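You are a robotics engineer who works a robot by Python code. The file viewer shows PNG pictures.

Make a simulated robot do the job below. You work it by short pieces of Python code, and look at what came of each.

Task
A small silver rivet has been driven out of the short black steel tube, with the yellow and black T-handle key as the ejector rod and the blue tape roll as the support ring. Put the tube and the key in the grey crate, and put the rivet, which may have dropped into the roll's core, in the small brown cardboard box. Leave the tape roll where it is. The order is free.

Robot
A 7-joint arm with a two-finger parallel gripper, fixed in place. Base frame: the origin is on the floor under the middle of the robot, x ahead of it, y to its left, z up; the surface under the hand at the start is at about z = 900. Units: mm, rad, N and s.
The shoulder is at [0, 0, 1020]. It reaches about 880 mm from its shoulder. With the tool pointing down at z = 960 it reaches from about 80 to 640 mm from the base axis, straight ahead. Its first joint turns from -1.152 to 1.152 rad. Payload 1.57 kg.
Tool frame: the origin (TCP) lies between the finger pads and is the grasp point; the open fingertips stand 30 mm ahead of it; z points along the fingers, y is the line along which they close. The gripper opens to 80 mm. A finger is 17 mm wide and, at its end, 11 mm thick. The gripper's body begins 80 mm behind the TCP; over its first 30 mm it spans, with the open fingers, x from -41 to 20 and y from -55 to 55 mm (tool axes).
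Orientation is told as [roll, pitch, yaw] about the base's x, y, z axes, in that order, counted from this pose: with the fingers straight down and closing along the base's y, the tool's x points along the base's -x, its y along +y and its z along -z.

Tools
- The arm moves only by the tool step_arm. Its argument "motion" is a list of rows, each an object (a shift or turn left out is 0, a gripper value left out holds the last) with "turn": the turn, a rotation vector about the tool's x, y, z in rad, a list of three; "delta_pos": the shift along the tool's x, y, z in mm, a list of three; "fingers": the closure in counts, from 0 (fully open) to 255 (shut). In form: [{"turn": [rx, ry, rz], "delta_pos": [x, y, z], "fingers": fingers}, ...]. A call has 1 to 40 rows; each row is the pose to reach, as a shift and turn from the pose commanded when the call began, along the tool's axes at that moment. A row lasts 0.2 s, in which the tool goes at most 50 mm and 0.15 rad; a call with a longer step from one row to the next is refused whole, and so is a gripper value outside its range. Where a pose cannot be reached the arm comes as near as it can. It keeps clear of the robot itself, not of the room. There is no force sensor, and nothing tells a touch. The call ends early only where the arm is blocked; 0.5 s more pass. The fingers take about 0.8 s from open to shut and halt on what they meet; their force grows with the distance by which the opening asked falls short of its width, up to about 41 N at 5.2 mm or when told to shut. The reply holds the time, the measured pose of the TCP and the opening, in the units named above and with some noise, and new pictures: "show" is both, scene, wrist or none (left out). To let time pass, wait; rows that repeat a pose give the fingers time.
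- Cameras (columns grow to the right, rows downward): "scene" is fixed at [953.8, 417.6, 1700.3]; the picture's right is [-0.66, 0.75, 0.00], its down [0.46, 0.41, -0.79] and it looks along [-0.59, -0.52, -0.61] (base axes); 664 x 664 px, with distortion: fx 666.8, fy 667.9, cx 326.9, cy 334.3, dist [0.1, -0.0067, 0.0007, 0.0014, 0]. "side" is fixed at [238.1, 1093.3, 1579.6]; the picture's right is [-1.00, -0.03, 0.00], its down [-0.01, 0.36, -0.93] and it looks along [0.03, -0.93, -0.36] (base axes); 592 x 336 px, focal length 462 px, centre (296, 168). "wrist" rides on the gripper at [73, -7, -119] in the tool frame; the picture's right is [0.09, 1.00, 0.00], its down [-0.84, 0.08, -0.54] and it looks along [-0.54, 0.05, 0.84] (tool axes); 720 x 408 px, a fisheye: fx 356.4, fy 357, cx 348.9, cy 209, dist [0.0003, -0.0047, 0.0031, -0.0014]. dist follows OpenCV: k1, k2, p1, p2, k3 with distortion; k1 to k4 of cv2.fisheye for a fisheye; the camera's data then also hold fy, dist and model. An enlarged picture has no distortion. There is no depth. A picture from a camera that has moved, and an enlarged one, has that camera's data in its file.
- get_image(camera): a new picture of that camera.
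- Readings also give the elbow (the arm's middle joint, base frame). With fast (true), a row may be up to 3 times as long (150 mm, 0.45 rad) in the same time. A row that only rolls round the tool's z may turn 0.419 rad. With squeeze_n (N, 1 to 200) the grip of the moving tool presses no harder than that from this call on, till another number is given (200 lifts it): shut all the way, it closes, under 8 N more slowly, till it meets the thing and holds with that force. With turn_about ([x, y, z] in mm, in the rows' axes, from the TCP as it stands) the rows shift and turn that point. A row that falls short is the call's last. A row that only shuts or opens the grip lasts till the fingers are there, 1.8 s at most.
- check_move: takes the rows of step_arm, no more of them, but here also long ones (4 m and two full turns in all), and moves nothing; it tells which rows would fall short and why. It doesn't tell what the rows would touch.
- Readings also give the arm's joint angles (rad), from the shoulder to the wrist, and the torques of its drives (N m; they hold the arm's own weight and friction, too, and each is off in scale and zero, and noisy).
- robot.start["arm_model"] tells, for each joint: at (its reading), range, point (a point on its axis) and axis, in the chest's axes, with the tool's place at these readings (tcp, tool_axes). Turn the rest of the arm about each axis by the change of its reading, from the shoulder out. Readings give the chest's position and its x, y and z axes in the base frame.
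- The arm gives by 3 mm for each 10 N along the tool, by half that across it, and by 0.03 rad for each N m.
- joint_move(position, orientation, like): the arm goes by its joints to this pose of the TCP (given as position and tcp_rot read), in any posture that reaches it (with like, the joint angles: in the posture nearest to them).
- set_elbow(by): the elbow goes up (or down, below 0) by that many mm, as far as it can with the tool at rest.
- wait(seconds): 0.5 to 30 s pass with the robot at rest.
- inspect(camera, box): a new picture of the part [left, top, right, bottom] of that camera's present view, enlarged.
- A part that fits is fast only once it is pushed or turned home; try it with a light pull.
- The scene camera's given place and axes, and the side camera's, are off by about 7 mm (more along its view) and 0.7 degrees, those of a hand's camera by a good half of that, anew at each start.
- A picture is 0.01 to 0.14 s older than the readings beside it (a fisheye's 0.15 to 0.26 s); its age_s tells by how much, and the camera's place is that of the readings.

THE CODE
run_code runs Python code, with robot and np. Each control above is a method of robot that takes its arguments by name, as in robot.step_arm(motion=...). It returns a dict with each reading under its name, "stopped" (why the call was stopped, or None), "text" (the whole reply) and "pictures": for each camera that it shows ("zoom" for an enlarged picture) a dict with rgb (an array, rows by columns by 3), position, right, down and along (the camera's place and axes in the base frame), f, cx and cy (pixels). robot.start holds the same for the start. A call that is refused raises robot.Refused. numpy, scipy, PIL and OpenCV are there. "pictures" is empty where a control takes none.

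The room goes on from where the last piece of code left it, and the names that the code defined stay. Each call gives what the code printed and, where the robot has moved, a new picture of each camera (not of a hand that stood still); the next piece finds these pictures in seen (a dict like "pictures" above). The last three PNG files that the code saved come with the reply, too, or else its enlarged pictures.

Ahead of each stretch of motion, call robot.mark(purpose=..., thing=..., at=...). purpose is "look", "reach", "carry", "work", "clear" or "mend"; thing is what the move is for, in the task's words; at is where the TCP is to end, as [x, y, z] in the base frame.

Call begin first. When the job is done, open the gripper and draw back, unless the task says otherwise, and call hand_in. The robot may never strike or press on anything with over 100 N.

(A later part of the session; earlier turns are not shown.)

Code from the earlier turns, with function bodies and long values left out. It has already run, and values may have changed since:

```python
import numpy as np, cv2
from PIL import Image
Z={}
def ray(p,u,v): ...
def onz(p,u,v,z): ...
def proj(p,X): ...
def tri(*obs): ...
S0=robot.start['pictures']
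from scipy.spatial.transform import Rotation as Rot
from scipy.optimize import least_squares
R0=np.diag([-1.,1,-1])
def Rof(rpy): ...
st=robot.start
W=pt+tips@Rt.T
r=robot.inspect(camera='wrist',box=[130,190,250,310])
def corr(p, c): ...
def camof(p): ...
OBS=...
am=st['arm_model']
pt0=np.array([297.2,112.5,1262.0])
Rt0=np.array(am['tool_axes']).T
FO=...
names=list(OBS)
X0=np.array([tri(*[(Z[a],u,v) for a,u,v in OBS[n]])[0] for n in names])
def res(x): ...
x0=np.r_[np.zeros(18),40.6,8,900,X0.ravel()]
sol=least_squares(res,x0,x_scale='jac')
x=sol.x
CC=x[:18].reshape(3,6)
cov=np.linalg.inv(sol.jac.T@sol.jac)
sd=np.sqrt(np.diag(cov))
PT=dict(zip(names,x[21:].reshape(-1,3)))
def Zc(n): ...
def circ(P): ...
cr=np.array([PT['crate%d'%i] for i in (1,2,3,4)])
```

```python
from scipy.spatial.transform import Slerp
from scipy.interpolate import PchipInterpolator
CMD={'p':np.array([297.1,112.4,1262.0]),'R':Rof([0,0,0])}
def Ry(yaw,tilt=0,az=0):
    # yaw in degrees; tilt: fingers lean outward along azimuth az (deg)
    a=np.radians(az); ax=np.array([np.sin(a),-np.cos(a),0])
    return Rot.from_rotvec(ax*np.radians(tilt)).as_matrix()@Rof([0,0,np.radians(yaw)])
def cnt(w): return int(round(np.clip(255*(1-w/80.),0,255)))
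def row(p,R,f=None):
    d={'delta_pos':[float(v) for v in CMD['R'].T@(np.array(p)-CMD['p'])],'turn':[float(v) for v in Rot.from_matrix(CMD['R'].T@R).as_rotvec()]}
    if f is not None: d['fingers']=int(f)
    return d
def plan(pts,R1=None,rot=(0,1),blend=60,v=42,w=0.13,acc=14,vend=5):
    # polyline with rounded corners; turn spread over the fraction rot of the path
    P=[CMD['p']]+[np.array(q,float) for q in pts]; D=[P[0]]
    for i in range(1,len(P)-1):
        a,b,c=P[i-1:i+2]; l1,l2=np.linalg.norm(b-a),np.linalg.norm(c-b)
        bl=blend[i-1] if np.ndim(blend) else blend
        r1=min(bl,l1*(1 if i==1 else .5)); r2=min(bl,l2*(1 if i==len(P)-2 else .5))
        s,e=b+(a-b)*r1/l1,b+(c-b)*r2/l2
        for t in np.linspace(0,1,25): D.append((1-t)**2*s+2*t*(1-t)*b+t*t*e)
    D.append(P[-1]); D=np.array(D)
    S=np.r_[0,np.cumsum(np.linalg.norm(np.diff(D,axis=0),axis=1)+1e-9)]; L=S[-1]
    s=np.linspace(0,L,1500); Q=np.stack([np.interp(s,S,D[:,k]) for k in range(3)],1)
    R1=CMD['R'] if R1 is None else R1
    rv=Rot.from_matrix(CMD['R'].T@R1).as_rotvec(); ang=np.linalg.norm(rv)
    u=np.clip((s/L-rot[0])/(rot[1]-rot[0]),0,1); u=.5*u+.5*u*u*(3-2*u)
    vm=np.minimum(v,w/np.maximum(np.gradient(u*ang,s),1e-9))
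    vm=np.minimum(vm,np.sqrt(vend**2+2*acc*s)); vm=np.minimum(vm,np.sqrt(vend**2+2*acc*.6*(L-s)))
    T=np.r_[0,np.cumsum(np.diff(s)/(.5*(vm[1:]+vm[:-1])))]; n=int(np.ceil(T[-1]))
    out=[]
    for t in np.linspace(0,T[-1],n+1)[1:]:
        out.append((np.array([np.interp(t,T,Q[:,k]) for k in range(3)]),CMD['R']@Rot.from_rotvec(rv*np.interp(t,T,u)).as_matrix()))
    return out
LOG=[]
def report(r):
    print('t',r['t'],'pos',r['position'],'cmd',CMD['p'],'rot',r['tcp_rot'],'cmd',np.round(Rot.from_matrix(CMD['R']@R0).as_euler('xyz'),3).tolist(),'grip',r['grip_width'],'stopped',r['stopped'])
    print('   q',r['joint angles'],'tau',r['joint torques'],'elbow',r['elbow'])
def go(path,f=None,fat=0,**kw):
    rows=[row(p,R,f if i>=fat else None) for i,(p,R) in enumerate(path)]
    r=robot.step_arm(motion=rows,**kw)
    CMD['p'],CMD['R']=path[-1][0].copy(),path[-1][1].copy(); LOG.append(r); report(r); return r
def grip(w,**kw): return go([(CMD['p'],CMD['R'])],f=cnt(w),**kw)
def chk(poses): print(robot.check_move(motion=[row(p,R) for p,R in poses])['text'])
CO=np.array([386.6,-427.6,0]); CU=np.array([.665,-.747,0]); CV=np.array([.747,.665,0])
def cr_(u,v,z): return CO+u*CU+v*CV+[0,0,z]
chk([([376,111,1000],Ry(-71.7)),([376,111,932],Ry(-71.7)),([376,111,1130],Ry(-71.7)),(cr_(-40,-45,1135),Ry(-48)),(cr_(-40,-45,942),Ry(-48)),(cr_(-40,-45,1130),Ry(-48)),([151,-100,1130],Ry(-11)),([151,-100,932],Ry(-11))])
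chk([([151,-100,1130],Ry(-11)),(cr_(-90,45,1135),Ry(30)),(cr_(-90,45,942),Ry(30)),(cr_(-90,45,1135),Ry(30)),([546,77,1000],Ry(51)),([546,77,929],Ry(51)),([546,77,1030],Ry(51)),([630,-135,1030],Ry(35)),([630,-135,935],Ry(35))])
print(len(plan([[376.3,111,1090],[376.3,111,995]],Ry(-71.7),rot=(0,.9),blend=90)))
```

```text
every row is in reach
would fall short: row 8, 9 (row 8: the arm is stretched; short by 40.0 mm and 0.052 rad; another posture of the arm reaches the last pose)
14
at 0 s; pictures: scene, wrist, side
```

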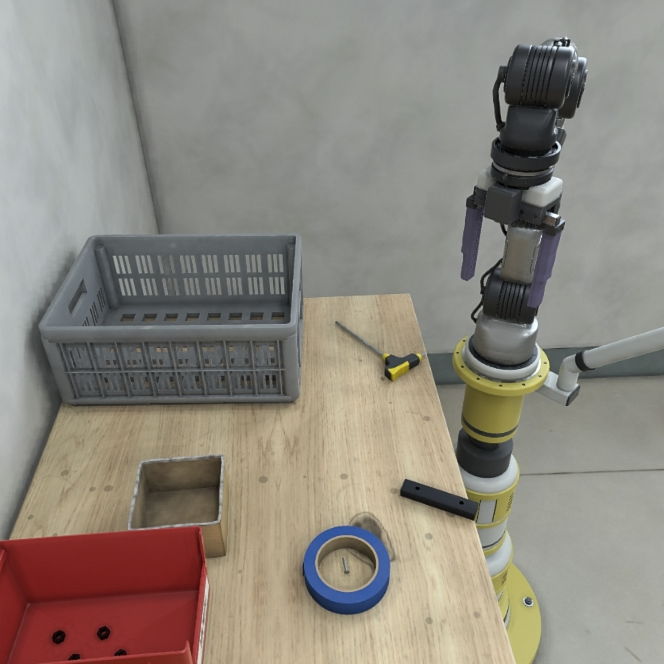

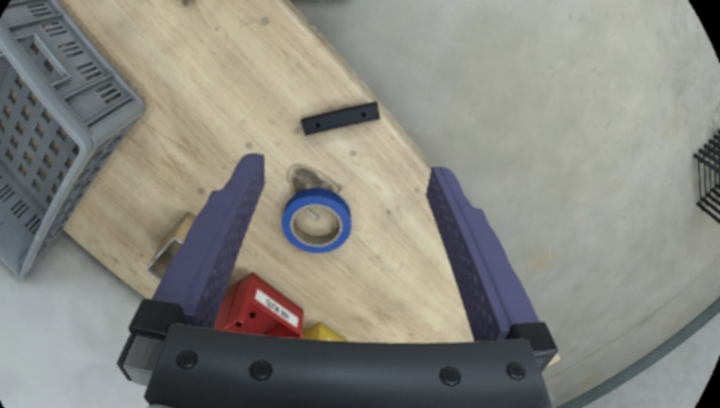

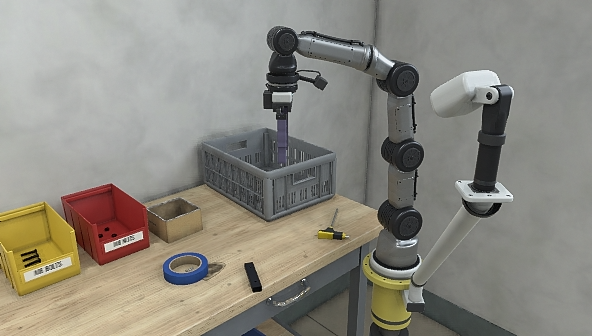

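```python
for tl in (10,15,20):
    chk([([546,77,1000],Ry(51)),([546,77,929],Ry(51)),([546,77,1020],Ry(51)),([615,-132,1020],Ry(35,tl,-12)),([630,-135,935],Ry(35,tl,-12))])
robot.mark(purpose='reach',thing='black steel tube',at=[376.3,111,932])
r=go(plan([[376.3,111,1090],[376.3,111,985]],Ry(-71.7),rot=(0,.9),blend=90),f=cnt(52))
```

```text
every row is in reach
every row is in reach
every row is in reach
t 3.3 pos [377.1, 111.7, 983.5] cmd [376.3 111.  985. ] rot [0.001, 0.003, -1.252] cmd [0.0, 0.0, -1.251] grip 52.1 stopped None
   q [-0.286, 0.157, 0.332, 1.71, 0.003, 0.939, 1.536] tau [-0.19, -8.76, -5.94, -3.79, -0.04, -0.14, -0.02] elbow [136.7, 42.3, 1349.1]
at 3 s; pictures: scene, wrist, side
```

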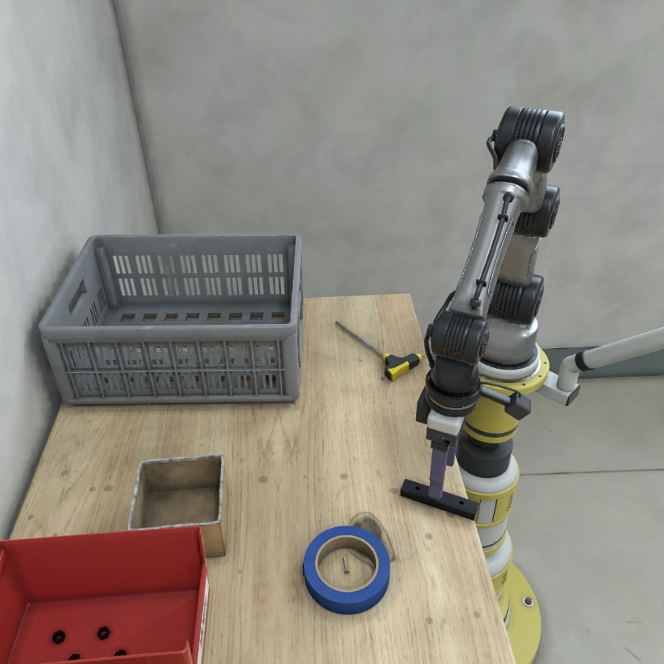

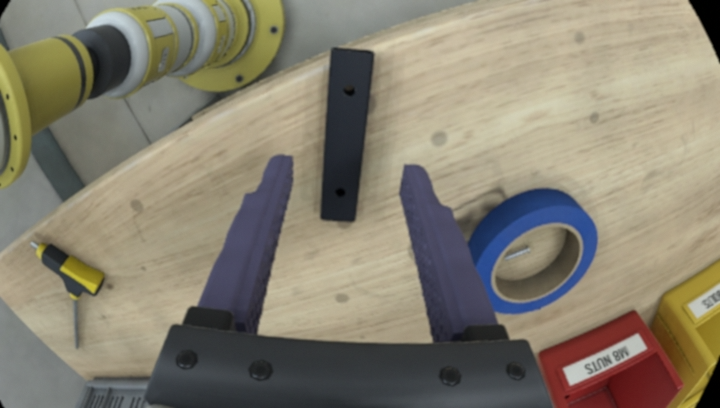

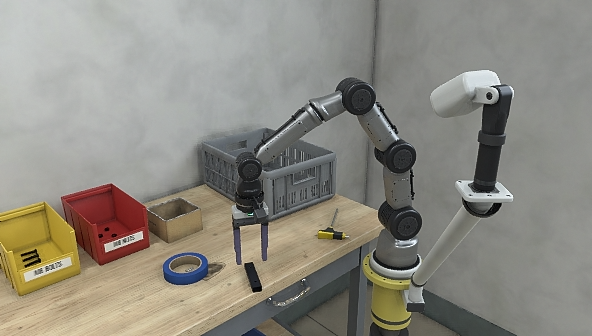

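```python
def zoom(n,c,b,show=()):
    r=robot.inspect(camera=c,box=b); Z[n]=r['pictures']['zoom']
    for k in show: print(n,k,proj(Zc(n),PT[k])[0])
zoom('w1tube','wrist',[265,35,465,235],['hole1','hole2','T knot'])
zoom('w1roll','wrist',[465,185,600,320],['rivet tip','rivet head'])
zoom('w1key','wrist',[15,230,135,350],['key tip','key short','key neck'])
p=Z['w1tube']; Rt=Rof(r['tcp_rot'])
np.set_printoptions(precision=3,suppress=True)
print(Rt.T@(p['position']-r['position']), Rt.T@p['right'],Rt.T@p['down'],Rt.T@p['along'])
np.set_printoptions(precision=1,suppress=True)
```

```text
w1tube hole1 [279.8 583.5]
w1tube hole2 [309.3 242.1]
w1tube T knot [607.6 402.2]
w1roll rivet tip [184.9 356.9]
w1roll rivet head [292.7 323.5]
w1key key tip [419.9 515.5]
w1key key short [224.1 170.8]
w1key key neck [448.4 335.2]
[  72.975   -5.82  -117.987] [0.091 0.996 0.   ] [-0.836  0.076 -0.543] [-0.541  0.049  0.84 ]
at 3 s; pictures: 031_zoom.png, 032_zoom.png, 033_zoom.png
```

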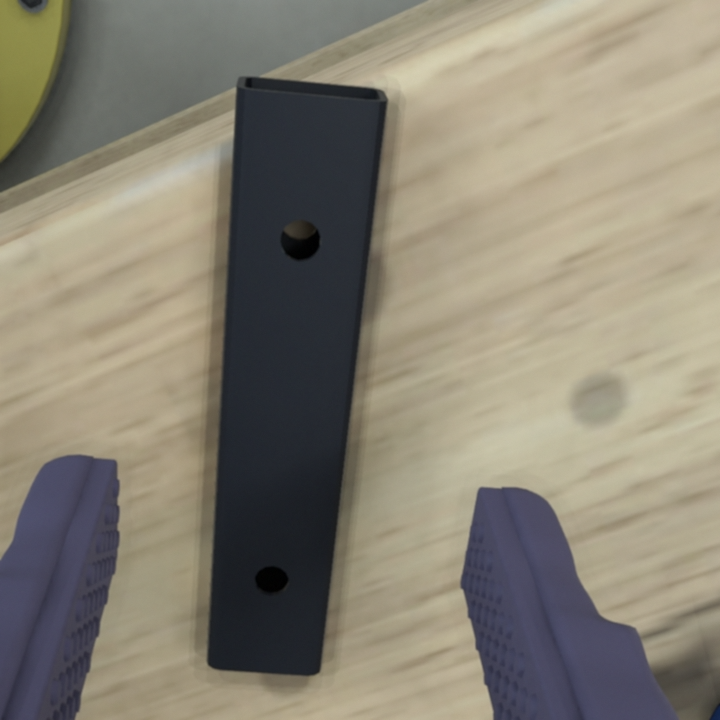

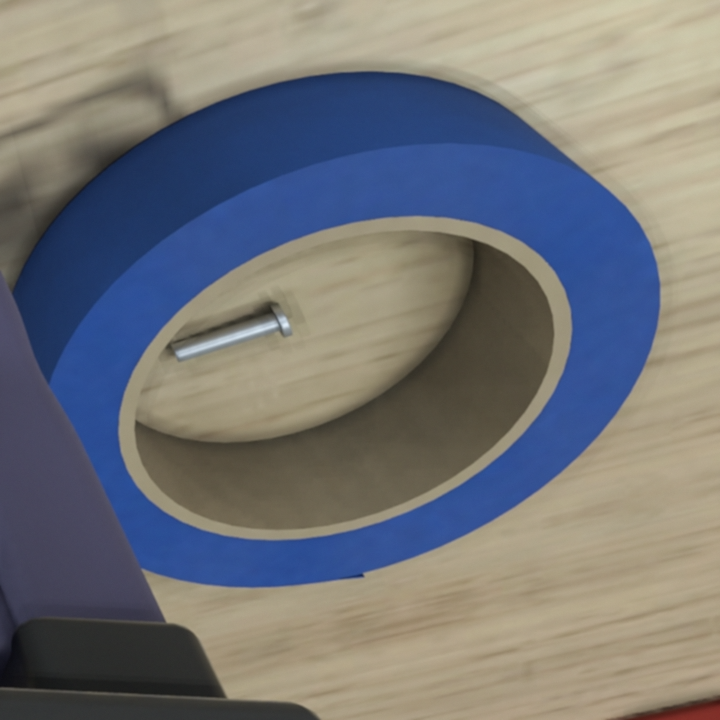

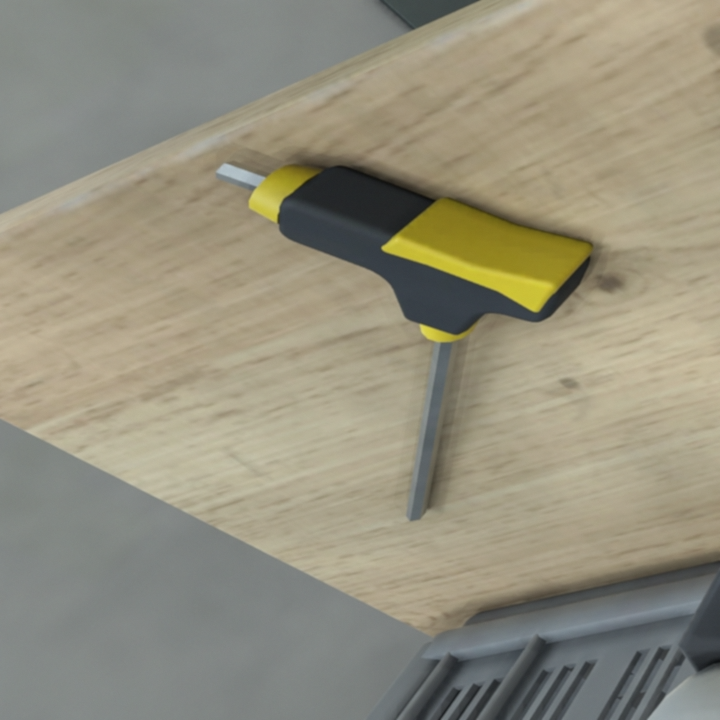

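```python
for n in ('w1tube','w1roll','w1key'): print(Z[n]['position'],np.round(Z[n]['along'],4).tolist())
OBS['hole1'].append(('w1tube',271,579)); OBS['hole2'].append(('w1tube',300,239)); OBS['T knot'].append(('w1tube',599,398))
OBS['rivet tip'].append(('w1roll',176,353)); OBS['rivet head'].append(('w1roll',284,320))
OBS['key tip'].append(('w1key',416,514)); OBS['key short'].append(('w1key',220,170)); OBS['T knot3'].append(('w1key',569,383))
def viewkey(p): return tuple(np.round(p['position'],1))
def fit(verbose=True):
    global CC,PT,VN,GEO
    names=list(OBS)
    views=sorted({viewkey(Z[a]) for n in names for a,_,_ in OBS[n] if camof(Z[a])==2}); nv=len(views)
    X0=np.array([tri(*[(Zc(a),u,v) for a,u,v in OBS[n]])[0] for n in names])
    def res(x):
        C=x[:18].reshape(3,6); g,hw,zt=x[18:21]; N=x[21:21+6*nv].reshape(-1,6); X=x[21+6*nv:].reshape(-1,3); r=[]
        for i,(s,a) in enumerate([(6,.009),(6,.009),(4,.006)]): r+=list(C[i,:3]/s)+list(C[i,3:]/a)
        r+=[(g-40.6)/.6,(hw-8)/.6,(zt-900)/4]+list((N/[.7,.7,.7,.002,.002,.002]).ravel())
        cache={}
        def cam(a):
            if a not in cache:
                p=Z[a];k=camof(p); cache[a]=corr(p,C[k]+(N[views.index(viewkey(p))] if k==2 else 0))
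            return cache[a]
        for n,Xi in zip(names,X):
            for a,u,v in OBS[n]: r+=list((proj(cam(a),Xi)[0]-(u,v))/(6 if n.startswith('crate') else 2.))
            if n.startswith('T '): r.append((Xi[2]-zt)/.3)
        for a,u,v,sx,sy in FO:
            p=cam(a) if camof(Z[a])!=2 else cam(a); r+=list((proj(p,pt0+Rt0@[sx*hw,sy*g,30])[0]-(u,v))/4)
        r+=list((proj(corr(Z['sgrip2'],C[1]),pt0+Rt0@[0,48,30])[0]-(284,233))/4)
        return np.array(r)
    sol=least_squares(res,np.r_[CC.ravel(),40.8,8.2,899,np.zeros(6*nv),X0.ravel()],x_scale='jac'); x=sol.x
    CC=x[:18].reshape(3,6); GEO=x[18:21]; VN=dict(zip(views,x[21:21+6*nv].reshape(-1,6))); PT=dict(zip(names,x[21+6*nv:].reshape(-1,3)))
    sd=np.sqrt(np.diag(np.linalg.inv(sol.jac.T@sol.jac)))
    print(np.round(CC,4).tolist(),GEO,sd[18:21],sol.cost,len(sol.fun)-len(x))
    if verbose:
        for (n,v),s in zip(PT.items(),sd[21+6*nv:].reshape(-1,3)): print(n,v,s)
VN={}
def Zc(n):
    p=Z[n] if isinstance(n,str) else n; k=camof(p)
    return corr(p,CC[k]+(VN.get(viewkey(p),0) if k==2 else 0))
fit()
print((PT['hole1']+PT['hole2'])/2, np.degrees(np.arctan2(*(PT['hole2']-PT['hole1'])[1::-1])))
```

```text
[ 348.7  178.8 1101.7] [0.2163, -0.4953, -0.8414]
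[ 348.7  178.8 1101.7] [0.2163, -0.4953, -0.8414]
[ 348.7  178.8 1101.7] [0.2163, -0.4953, -0.8414]
[[1.8554, 2.4073, 6.4179, 0.0066, -0.0109, 0.005], [-0.4339, -2.9749, 1.1194, -0.0002, 0.0025, -0.001], [-1.0637, -1.7291, -9.2614, 0.0013, 0.0013, 0.0083]] [ 41.    8.2 898.5] [0.2 0.1 1.3] 16.001898224221183 84
rivet tip [538.   67.8 900.8] [1.1 1.  1.4]
rivet head [551.4  84.5 902.2] [1.2 1.  1.4]
hole1 [385.9  79.9 914.8] [0.8 0.8 1.3]
hole2 [365.5 141.7 915. ] [0.8 0.7 1.3]
T knot [432.3 133.1 898.5] [0.9 0.8 1.3]
T knot2 [401.6  49.1 898.5] [0.9 0.9 1.3]
T knot3 [ 199.7 -180.8  898.5] [1.3 1.5 1.3]
T knot4 [ 515.6 -113.4  898.5] [1.4 1.4 1.3]
key tip [ 141.5 -292.4  901.5] [1.6 2.1 1.8]
key short [117.6 -94.7 909.2] [1.3 1.3 1.4]
key neck [ 169.2 -151.1  908.4] [1.3 1.5 1.7]
box1 [ 560.5 -142.   969.7] [1.3 1.4 1.4]
box2 [ 644.7 -221.2  969.7] [1.6 1.7 1.6]
box3 [639.9 -57.  968.8] [1.5 1.7 1.9]
T box1b [ 559.5 -142.9  898.5] [1.6 1.6 1.3]
T box3b [639.7 -56.  898.5] [1.4 1.5 1.3]
crate1 [ 362.4 -186.2 1067. ] [3.9 5.5 5.5]
crate2 [ 623.1 -480.1 1068. ] [ 5.4 14.3  9.6]
crate3 [ 409.5 -669.5 1070. ] [ 8.  17.8 10. ]
crate4 [ 148.8 -379.2 1069.1] [ 8.6 11.5  8.1]
[375.7 110.8 914.9] 108.24549805674926
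at 3 s; pictures: none, as the robot has not moved
```

```python
r=go(plan([[375.3,110.5,933.5]],v=25))
r=grip(0)
```

```text
t 4.5 pos [375.6, 110.3, 932.7] cmd [375.3 110.5 933.5] rot [0.001, 0.003, -1.252] cmd [0.0, 0.0, -1.251] grip 52.1 stopped None
   q [-0.284, 0.197, 0.405, 1.745, 0.003, 0.791, 1.534] tau [-0.2, -8.45, -6.33, -3.92, -0.04, -0.07, 0.01] elbow [160.8, 46.2, 1337.5]
t 5.3 pos [375.7, 110.4, 932.8] cmd [375.3 110.5 933.5] rot [0.003, 0.003, -1.252] cmd [0.0, 0.0, -1.251] grip 23.0 stopped None
   q [-0.284, 0.197, 0.405, 1.745, 0.005, 0.791, 1.534] tau [-0.19, -8.35, -6.2, -3.73, -0.1, -0.03, 0.0] elbow [160.8, 46.2, 1337.5]
at 5 s; pictures: scene, wrist, side
```

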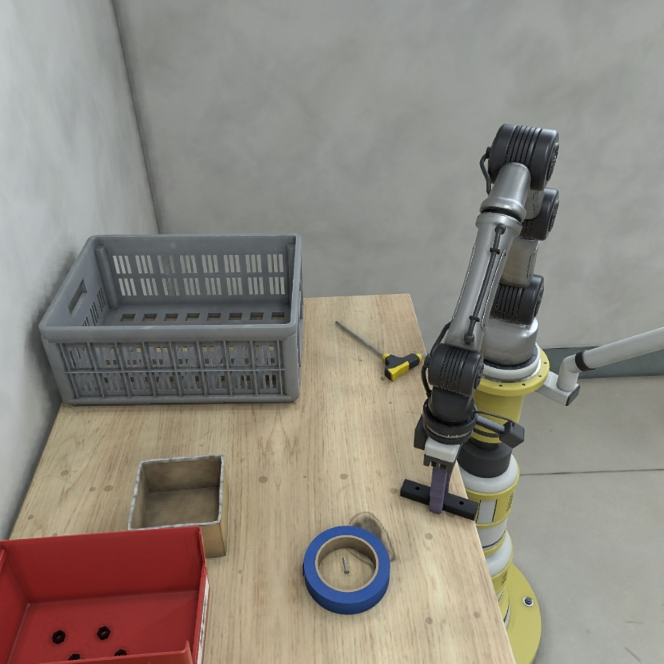

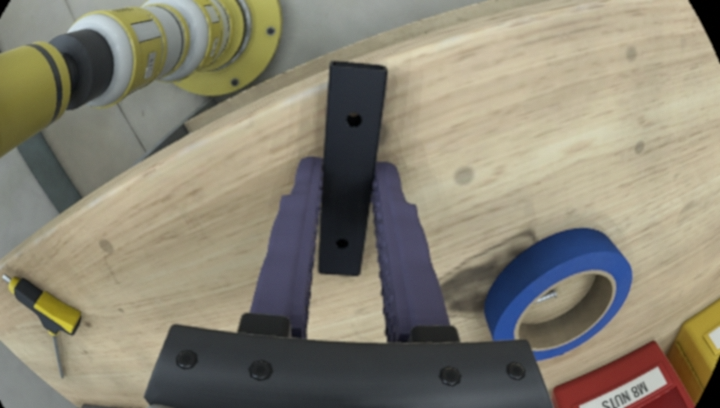

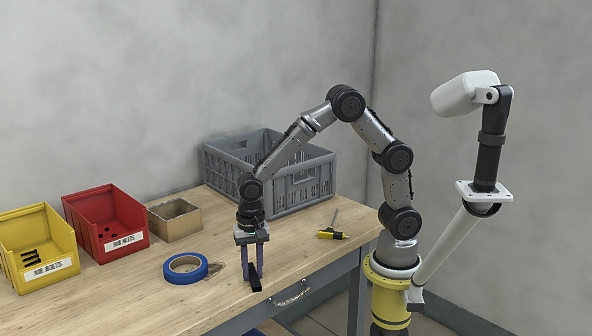

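```python
zoom('w2tube','wrist',[300,50,500,250],['T knot','hole1','hole2'])
tp=cr_(-40,-45,943); print(tp)
robot.mark(purpose='carry',thing='black steel tube',at=tp.tolist())
path=plan([[375.3,110.5,1030],[362,-70,1150],[tp[0],tp[1],1150],[tp[0],tp[1],1070]],Ry(-48),rot=(.15,.85),blend=[70,80,70])
for p,R in path: print(p,end=' ')
r=go(path)
```

```text
w2tube T knot [544.7 467.2]
w2tube hole1 [142.9 687.2]
w2tube hole2 [180.6 288.5]
[ 326.4 -427.6  943. ]
[375.3 110.5 944.6] [375.3 110.3 968.5] [ 374.8  103.7 1004.1] [ 373.4   84.8 1039.2] [ 371.3   55.6 1066.4] [ 368.8   22.4 1088.6] [ 366.3  -11.  1110.6] [ 363.5  -46.4 1129.1] [ 360.3  -84.2 1142. ] [ 356.6 -123.5 1148.8] [ 352.7 -163.3 1150. ] [ 348.7 -203.2 1150. ] [ 344.8 -243.1 1150. ] [ 340.8 -282.9 1150. ] [ 336.8 -322.8 1150. ] [ 332.9 -362.7 1149.9] [ 329.2 -399.6 1140.6] [ 327.1 -420.4 1117.7] [ 326.5 -426.7 1094.8] [ 326.4 -427.6 1078.6] [ 326.4 -427.6 1070. ] t 9.9 pos [326.5, -428.1, 1068.0] cmd [ 326.4 -427.6 1070. ] rot [0.003, 0.004, -0.835] cmd [0.0, 0.0, -0.838] grip 23.0 stopped None
   q [0.92, 0.609, 0.093, 0.984, 0.003, 1.459, -0.086] tau [-0.26, -13.16, -7.74, -4.41, -0.03, -0.11, -0.03] elbow [148.8, -194.6, 1294.6]
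at 10 s; pictures: scene, wrist, side, 037_zoom.png
```

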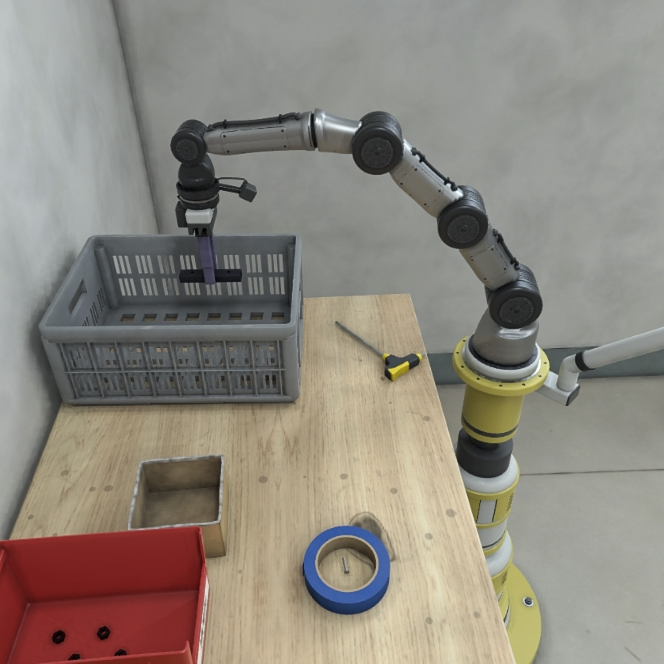

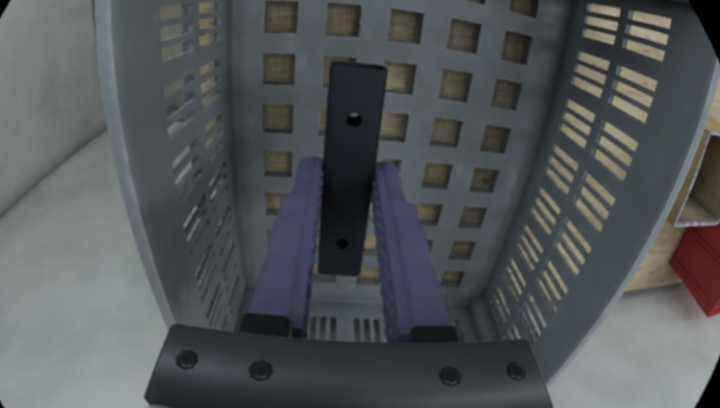

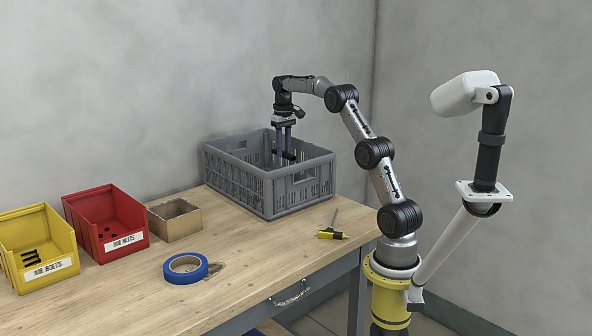

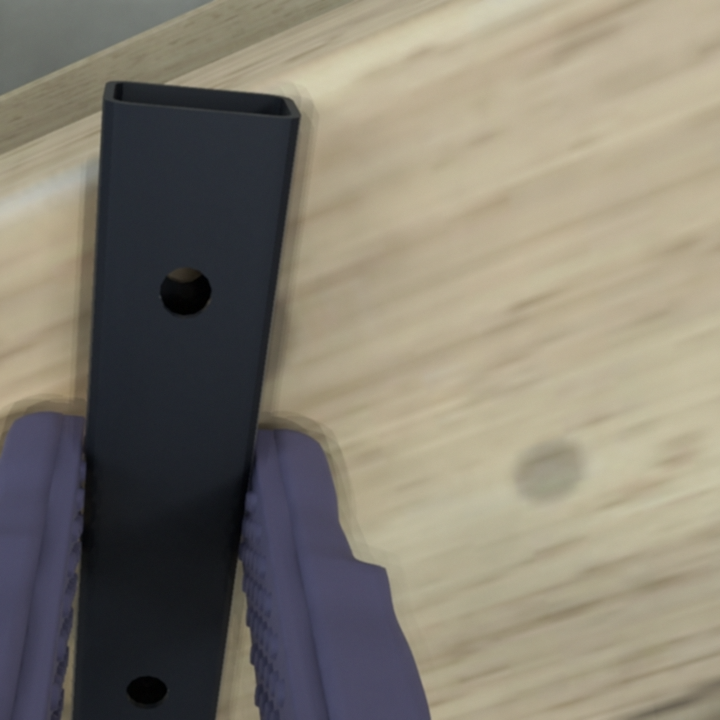

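```python
OBS['T knot'].append(('w2tube',549,469))
zoom('w3floor','wrist',[220,0,440,220])
zoom('s3floor','scene',[180,260,300,380])
zoom('w3all','wrist',[100,0,620,408])
for uv in [(214,296),(241,296),(259,295),(288,295),(543,292),(571,292),(495,292),(523,292)]:
    for z in (905,915):
        X=onz(Zc('crate'),*uv,z); print(uv,X,proj(Zc('w3floor'),X)[0],end='   ')
    print()
```

```text
(214, 296) [ 406.2 -632.3  905. ] [181.6 880.8]   (214, 296) [ 413.1 -619.   915. ] [212.1 891. ]   
(241, 296) [ 389.9 -613.5  905. ] [180.  833.8]   (241, 296) [ 397.  -600.5  915. ] [211.5 843.7]   
(259, 295) [ 378.1 -602.3  905. ] [174.7 801.2]   (259, 295) [ 385.4 -589.4  915. ] [206.9 810.8]   
(288, 295) [ 360.7 -582.2  905. ] [172.5 744.4]   (288, 295) [ 368.1 -569.5  915. ] [206.  753.5]   
(543, 292) [ 204.3 -408.9  905. ] [122.5 -51.4]   (543, 292) [ 213.8 -398.4  915. ] [173.2 -56.5]   
(571, 292) [ 187.6 -389.5  905. ] [ 115.9 -193.9]   (571, 292) [ 197.2 -379.3  915. ] [ 169.7 -203.1]   
(495, 292) [ 233.2 -442.2  905. ] [132.2 157.7]   (495, 292) [ 242.2 -431.3  915. ] [178.4 157.6]   
(523, 292) [ 216.3 -422.8  905. ] [126.8  40.6]   (523, 292) [ 225.6 -412.1  915. ] [175.5  37.8]
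at 10 s; pictures: 040_zoom.png, 041_zoom.png, 042_zoom.png
```

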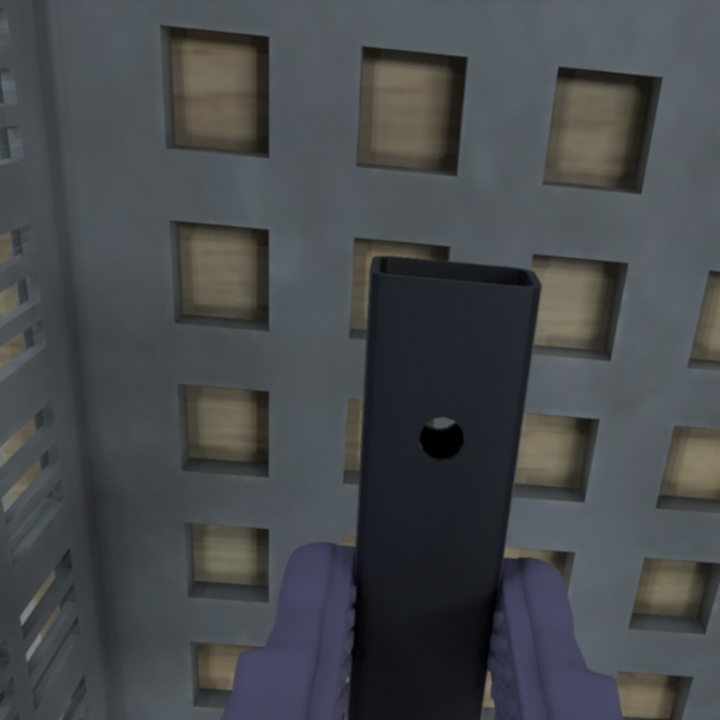

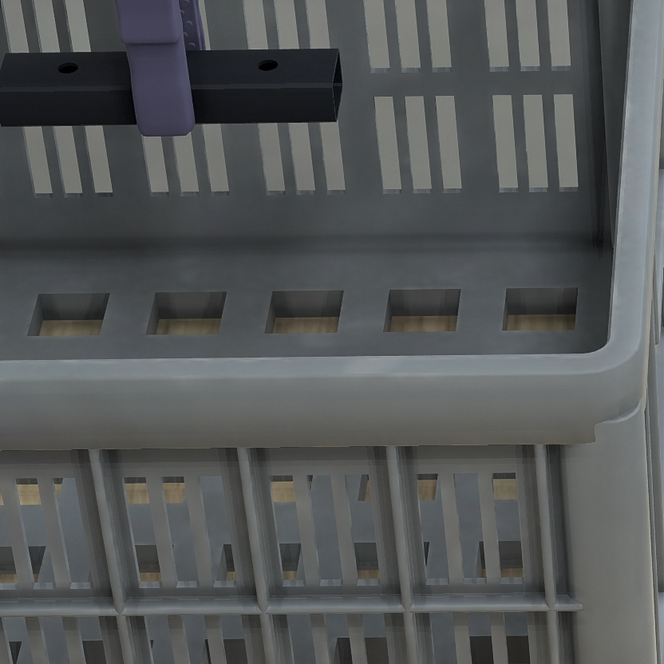

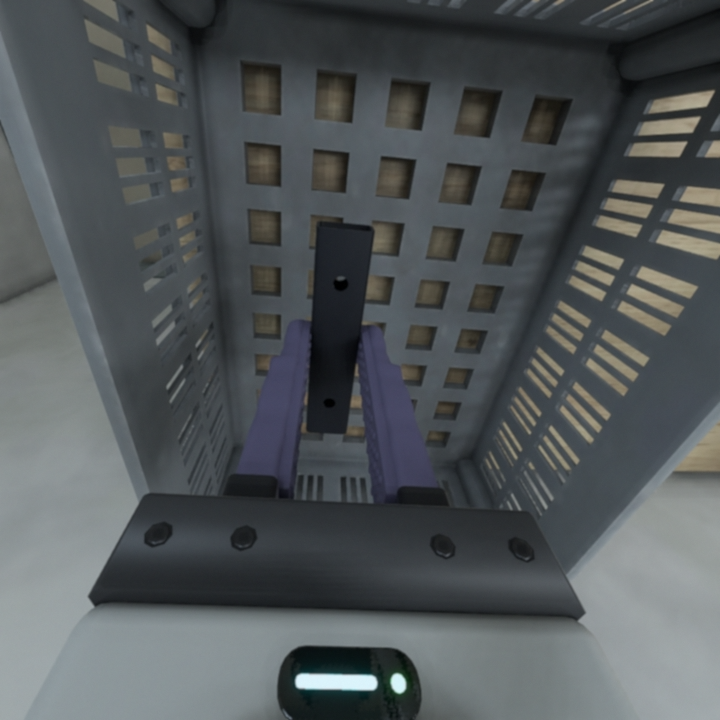

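```python
H=[((462,289),(160,25)),((389,290),(166,148)),((457,331),(269,36)),((383,332),(269,157)),((344,290),(170,221)),((273,291),(174,322)),((338,333),(269,229)),((264,334),(269,330)),((227,291),(178,383)),((146,335),(268,477))]
for a,b in H: print(tri((Zc('s3floor'),*a),(Zc('w3floor'),*b)))
for i in (0,3,9): OBS['floor%d'%i]=[('s3floor',*H[i][0]),('w3floor',*H[i][1])]
fit()
def uv_(X): return np.array([(X-CO)@CU,(X-CO)@CV,X[2]])
for uv in [(205,25),(612,52),(470,470),(240,455),(241,61),(281,65),(572,97)]: print(uv,uv_(onz(Zc('w3all'),*uv,910)))
```

```text
(array([ 221.8, -414. ,  911.7]), [np.float64(1.1), np.float64(1.1)])
(array([ 239.4, -433.5,  911.5]), [np.float64(1.3), np.float64(1.3)])
(array([ 241.1, -396.5,  911.8]), [np.float64(1.1), np.float64(1.1)])
(array([ 258.6, -415.9,  911.6]), [np.float64(1.4), np.float64(1.4)])
(array([ 250.6, -445.8,  911.7]), [np.float64(1.1), np.float64(1.1)])
(array([ 267.6, -465.3,  911.1]), [np.float64(1.2), np.float64(1.2)])
(array([ 269.7, -428.3,  911.2]), [np.float64(1.0), np.float64(1.0)])
(array([ 287.2, -447.8,  911. ]), [np.float64(1.4), np.float64(1.4)])
(array([ 279.1, -477.5,  911.5]), [np.float64(1.1), np.float64(1.1)])
(array([ 315.6, -479.8,  910.8]), [np.float64(1.0), np.float64(1.0)])
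[[0.9317, 1.9471, 8.3131, 0.0064, -0.0093, 0.0059], [-1.2546, -2.9023, 2.9848, -0.0001, 0.0032, -0.0001], [-1.0987, -1.7135, -9.1017, 0.0002, 0.0008, 0.0094]] [ 40.9   8.2 899.4] [0.2 0.1 1.1] 17.09088422586903 89
rivet tip [537.6  67.7 901.6] [1.  0.9 1.2]
rivet head [551.1  84.3 903.1] [1.  0.9 1.2]
hole1 [385.9  80.  915.6] [0.8 0.7 1.1]
hole2 [365.6 141.7 915.7] [0.7 0.7 1.1]
T knot [432.2 133.  899.4] [0.8 0.7 1.1]
T knot2 [401.5  49.3 899.3] [0.8 0.8 1.1]
T knot3 [ 199.8 -179.8  899.4] [1.2 1.2 1.1]
T knot4 [ 515.  -113.   899.3] [1.2 1.3 1.1]
key tip [ 141.6 -290.8  902.5] [1.5 1.6 1.6]
key short [117.9 -93.8 909.9] [1.2 1.  1.3]
key neck [ 169.3 -150.1  909.2] [1.2 1.2 1.5]
box1 [ 559.7 -141.6  970.4] [1.  1.3 1.3]
box2 [ 643.6 -220.7  970.5] [1.2 1.6 1.4]
box3 [639.1 -56.9 969.6] [1.2 1.6 1.8]
T box1b [ 558.8 -142.6  899.4] [1.3 1.5 1.1]
T box3b [638.9 -56.  899.4] [1.2 1.4 1.1]
crate1 [ 361.9 -185.5 1067.4] [3.9 5.5 5.5]
crate2 [ 621.8 -478.6 1068.8] [ 5.3 14.2  9.5]
crate3 [ 408.5 -667.1 1070.7] [ 7.9 17.6 10. ]
crate4 [ 148.6 -377.5 1069.6] [ 8.6 11.4  8. ]
floor0 [ 221.6 -413.8  911.8] [1.3 1.3 2. ]
floor3 [ 258.3 -415.6  911.9] [1.2 1.3 1.9]
floor9 [ 315.3 -479.2  911.8] [1.2 1.5 1.9]
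(205, 25) [-177.  -134.8  910. ]
(612, 52) [-189.   119.2  910. ]
(470, 470) [198.2 149.2 910. ]
(240, 455) [ 194.9 -135.3  910. ]
(241, 61) [-162.5 -114.   910. ]
(281, 65) [-163.   -88.8  910. ]
(572, 97) [-165.2  104.4  910. ]
at 10 s; pictures: none, as the robot has not moved
```

```python
r=go(plan([[tp[0],tp[1],946.3]],v=35,vend=3))
```

```text
t 11.7 pos [326.2, -426.5, 945.1] cmd [ 326.4 -427.6  946.3] rot [0.003, 0.004, -0.835] cmd [0.0, 0.0, -0.838] grip 23.0 stopped None
   q [0.918, 0.611, 0.258, 1.161, 0.003, 1.115, -0.084] tau [0.11, -12.61, -7.53, -4.35, -0.01, 0.01, -0.09] elbow [160.3, -215.3, 1267.2]
at 12 s; pictures: scene, wrist, side
```

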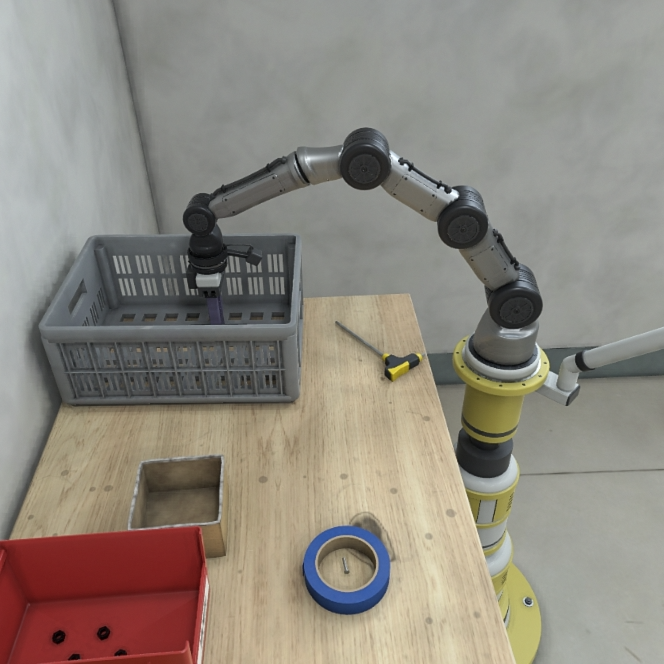

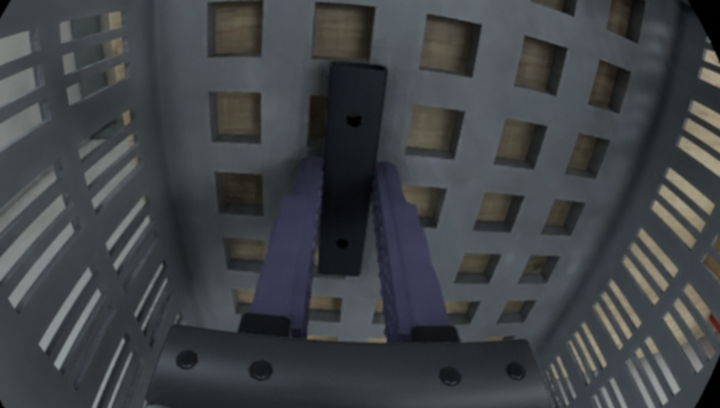

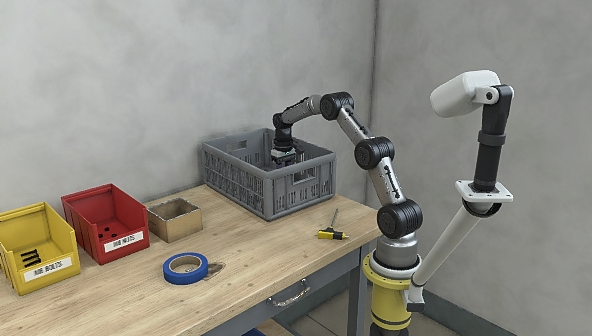

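```python
zoom('w4floor','wrist',[200,0,420,220],['floor0','floor3','floor9'])
```

```text
w4floor floor0 [29.1 17.2]
w4floor floor3 [235.2 244.3]
w4floor floor9 [259.3 712.3]
at 12 s; pictures: 045_zoom.png
```

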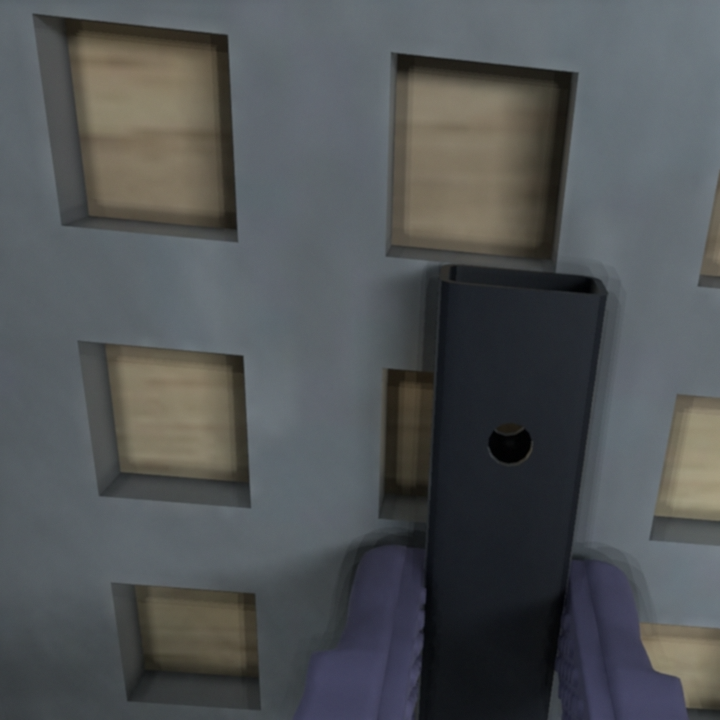

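```python
OBS['floor0'].append(('w4floor',33,14));OBS['floor3'].append(('w4floor',238,241));OBS['floor9'].append(('w4floor',260,709))
for uv in [(611,116),(660,135),(603,182),(566,186),(667,208)]: print(uv,onz(Zc('wkey'),*uv,912))
up=[tp[0],tp[1],1140]
robot.mark(purpose='clear',thing='black steel tube',at=up)
r=grip(48)
robot.mark(purpose='reach',thing='yellow and black T-handle key',at=[149,-100,932])
path=plan([up,[149,-100,1140],[149,-100,985]],Ry(-11),rot=(.25,.85),blend=[75,110])
for p,R in path: print(p,end=' ')
chk(path)
r=go(path)
```

```text
(611, 116) [ 136.2 -108.1  912. ]
(660, 135) [140.9 -86.7 912. ]
(603, 182) [ 160.4 -117.7  912. ]
(566, 186) [ 163.5 -135.9  912. ]
(667, 208) [167.7 -88.7 912. ]
t 12.2 pos [326.2, -426.6, 945.1] cmd [ 326.4 -427.6  946.3] rot [0.003, 0.004, -0.835] cmd [0.0, 0.0, -0.838] grip 48.0 stopped None
   q [0.918, 0.611, 0.258, 1.161, 0.003, 1.115, -0.086] tau [-0.12, -12.86, -7.64, -4.29, -0.05, -0.07, -0.01] elbow [160.3, -215.3, 1267.2]
[ 326.4 -427.6  957.9] [ 326.4 -427.6  983. ] [ 326.4 -427.6 1020.9] [ 326.4 -427.6 1062. ] [ 323.3 -422.  1102.4] [ 310.3 -398.  1131.9] [ 291.3 -362.8 1140. ] [ 271.7 -326.6 1140. ] [ 252.1 -290.4 1140. ] [ 232.5 -254.2 1140. ] [ 212.9 -218.  1140. ] [ 193.3 -181.9 1139.3] [ 174.3 -146.8 1129.8] [ 159.  -118.4 1105. ] [ 151.  -103.7 1068.8] [ 149.1 -100.1 1036. ] [ 149.  -100.  1010.9] [ 149.  -100.   993.9] [ 149. -100.  985.] every row is in reach
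t 16.5 pos [148.7, -99.7, 983.4] cmd [ 149. -100.  985.] rot [-0.002, -0.002, -0.192] cmd [0.0, 0.0, -0.192] grip 48.0 stopped None
   q [0.585, -0.433, 0.377, 2.344, -0.002, 0.852, -0.391] tau [-0.24, -1.52, -3.44, -3.41, -0.07, -0.11, -0.03] elbow [-47.8, 30.5, 1373.4]
at 16 s; pictures: scene, wrist, side
```

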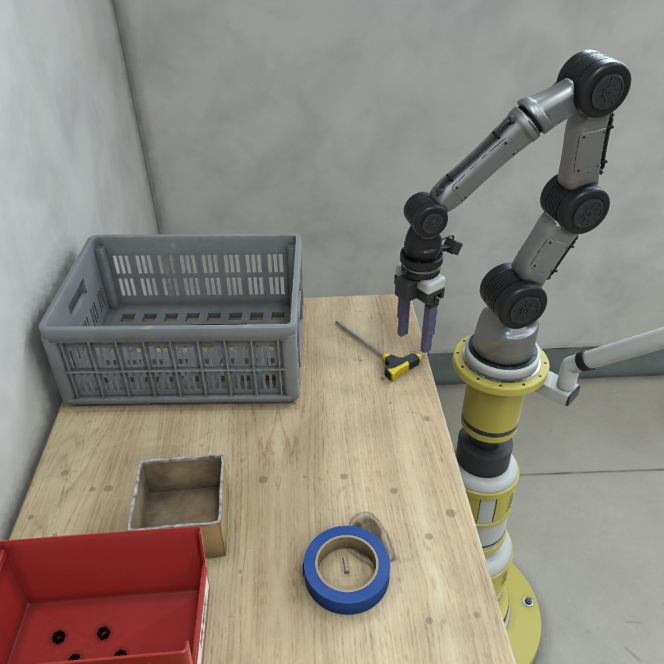

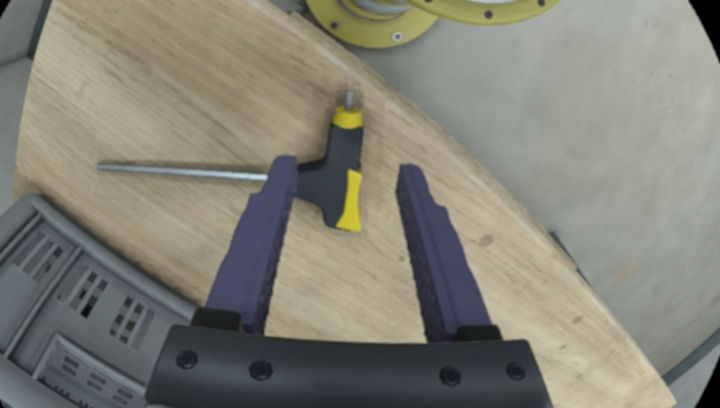

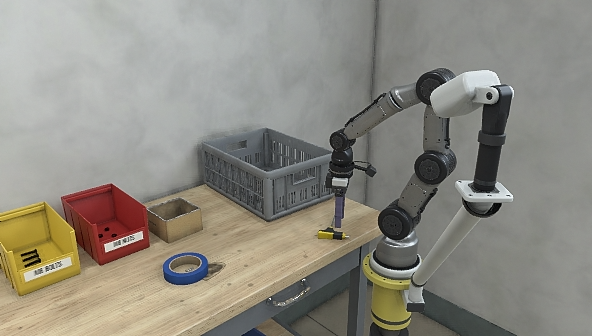

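```python
zoom('w5key','wrist',[255,75,425,245],['key short','key neck'])
def overlay(n,polys,fn):
    im=np.ascontiguousarray(Z[n]['rgb']).copy()
    for P_,col in polys:
        cv2.polylines(im,[np.round(proj(Zc(n),P_)*8).astype(np.int32)],True,col,1,cv2.LINE_AA,3)
    Image.fromarray(im).save(fn)
def feet(c,R,w,z,th=11):
    out=[]
    for s in (1,-1):
        q=np.array([[8.5,s*w/2,0],[-8.5,s*w/2,0],[-8.5,s*(w/2+th),0],[8.5,s*(w/2+th),0]])@R.T+[c[0],c[1],z]; out.append(q)
    return out
overlay('w5key',[(q,(255,0,0)) for q in feet([148.7,-99.7],Ry(-11),48,912)]+[(q,(0,255,0)) for q in feet([148.7,-99.7],Ry(-11),23,912)],'key_ov.png')
```

```text
w5key key short [408.2  83.5]
w5key key neck [ 92.4 450.2]
at 16 s; pictures: key_ov.png
```

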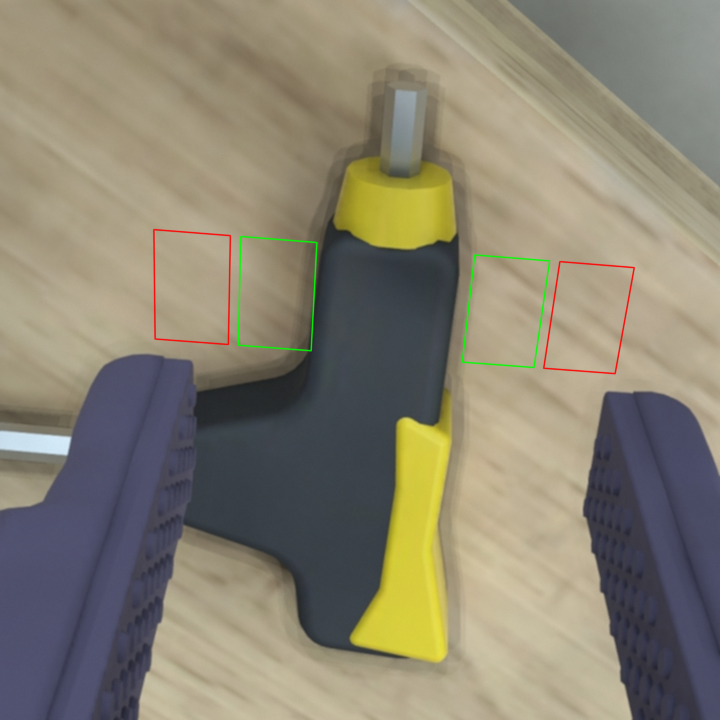

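```python
path=plan([[149.3,-101,933.8]],v=25); chk(path)
r=go(path)
r=grip(0)
```

```text
every row is in reach
t 17.8 pos [149.5, -100.5, 931.6] cmd [ 149.3 -101.   933.8] rot [-0.002, -0.004, -0.192] cmd [0.0, 0.0, -0.192] grip 48.0 stopped None
   q [0.586, -0.372, 0.504, 2.382, -0.002, 0.625, -0.391] tau [0.28, -1.4, -3.58, -3.28, -0.03, -0.09, -0.04] elbow [-13.4, 7.7, 1373.6]
t 18.5 pos [149.5, -100.5, 931.5] cmd [ 149.3 -101.   933.8] rot [-0.002, -0.004, -0.192] cmd [0.0, 0.0, -0.192] grip 21.6 stopped None
   q [0.586, -0.372, 0.504, 2.382, -0.002, 0.623, -0.391] tau [-0.26, -1.67, -3.78, -3.18, -0.09, -0.05, -0.04] elbow [-13.4, 7.7, 1373.6]
at 19 s; pictures: scene, wrist, side
```

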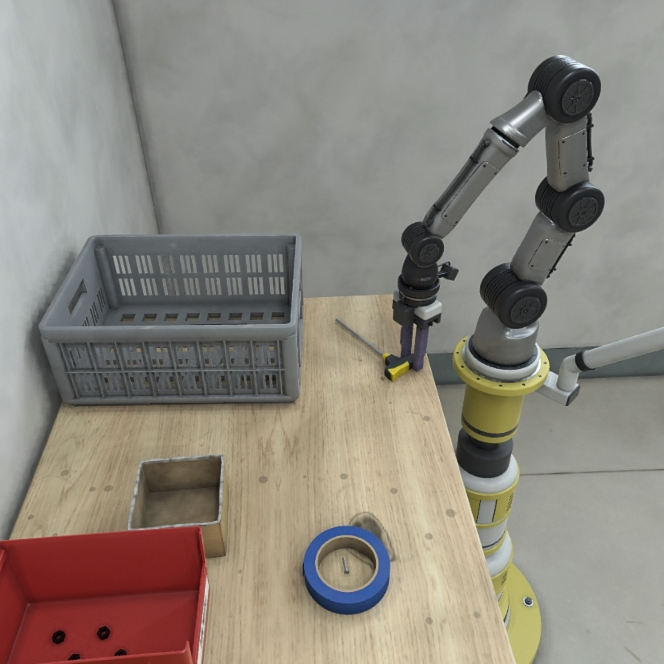

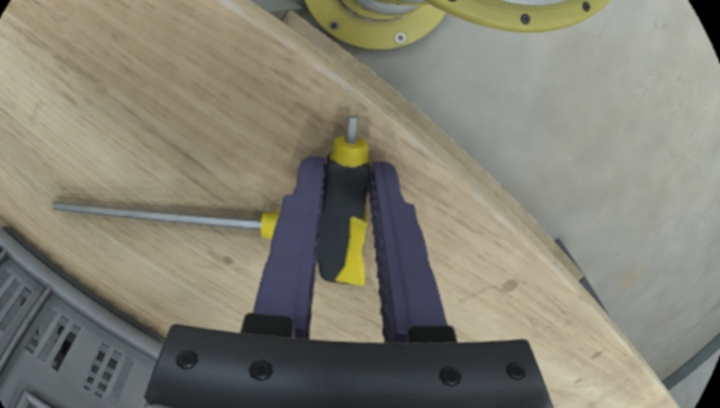

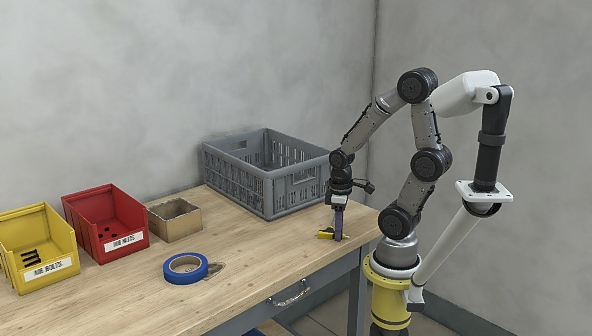

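```python
kp=cr_(-85,39,945); print(kp)
path=plan([[149.3,-101,1150],[kp[0],kp[1],1150],[kp[0],kp[1],1075]],Ry(42),rot=(.3,.8),blend=[80,65])
for p,R in path: print(uv_(p),uv_(p+R@[-28,-190,24]))
chk(path)
robot.mark(purpose='carry',thing='yellow and black T-handle key',at=kp.tolist())
r=go(path)
```

```text
[ 359.2 -338.2  945. ]
[-401.8   39.9  945.1] [-264.3  -94.2  921.1]
[-401.8   39.9  969.2] [-264.3  -94.2  945.2]
[-401.8   39.9 1005.9] [-264.3  -94.2  981.9]
[-401.8   39.9 1046.3] [-264.3  -94.2 1022.3]
[-400.8   39.9 1086.6] [-263.3  -94.2 1062.6]
[-387.    39.9 1124. ] [-241.9  -86.1 1100. ]
[-355.2   39.8 1145.5] [-196.1  -67.9 1121.5]
[-322.4   39.7 1150. ] [-151.2  -47.4 1126. ]
[-291.9   39.6 1150. ] [-111.2  -25.5 1126. ]
[-261.9   39.5 1150. ] [ -74.5   -2.6 1126. ]
[-230.6   39.4 1150. ] [ -39.4   21.  1126. ]
[-195.1   39.3 1150. ] [  -3.1   44.9 1126. ]
[-154.8   39.2 1150. ] [  35.6   64.9 1126. ]
[-116.5   39.1 1144. ] [  73.3   68.2 1120. ]
[ -93.3   39.  1123. ] [  96.6   68.1 1099. ]
[ -86.    39.  1100.1] [ 103.8   68.1 1076.1]
[ -85.    39.  1083.7] [ 104.8   68.1 1059.7]
[ -85.   39. 1075.] [ 104.8   68.1 1051. ]
every row is in reach
t 22.5 pos [359.6, -337.4, 1075.3] cmd [ 359.2 -338.2 1075. ] rot [0.001, -0.002, 0.729] cmd [0.0, 0.0, 0.733] grip 21.6 stopped None
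   q [0.754, 0.452, 0.11, 1.218, 0.002, 1.361, -1.484] tau [-0.06, -11.91, -7.3, -4.39, -0.03, -0.2, -0.07] elbow [147.3, -139.0, 1327.4]
at 23 s; pictures: scene, wrist, side
```

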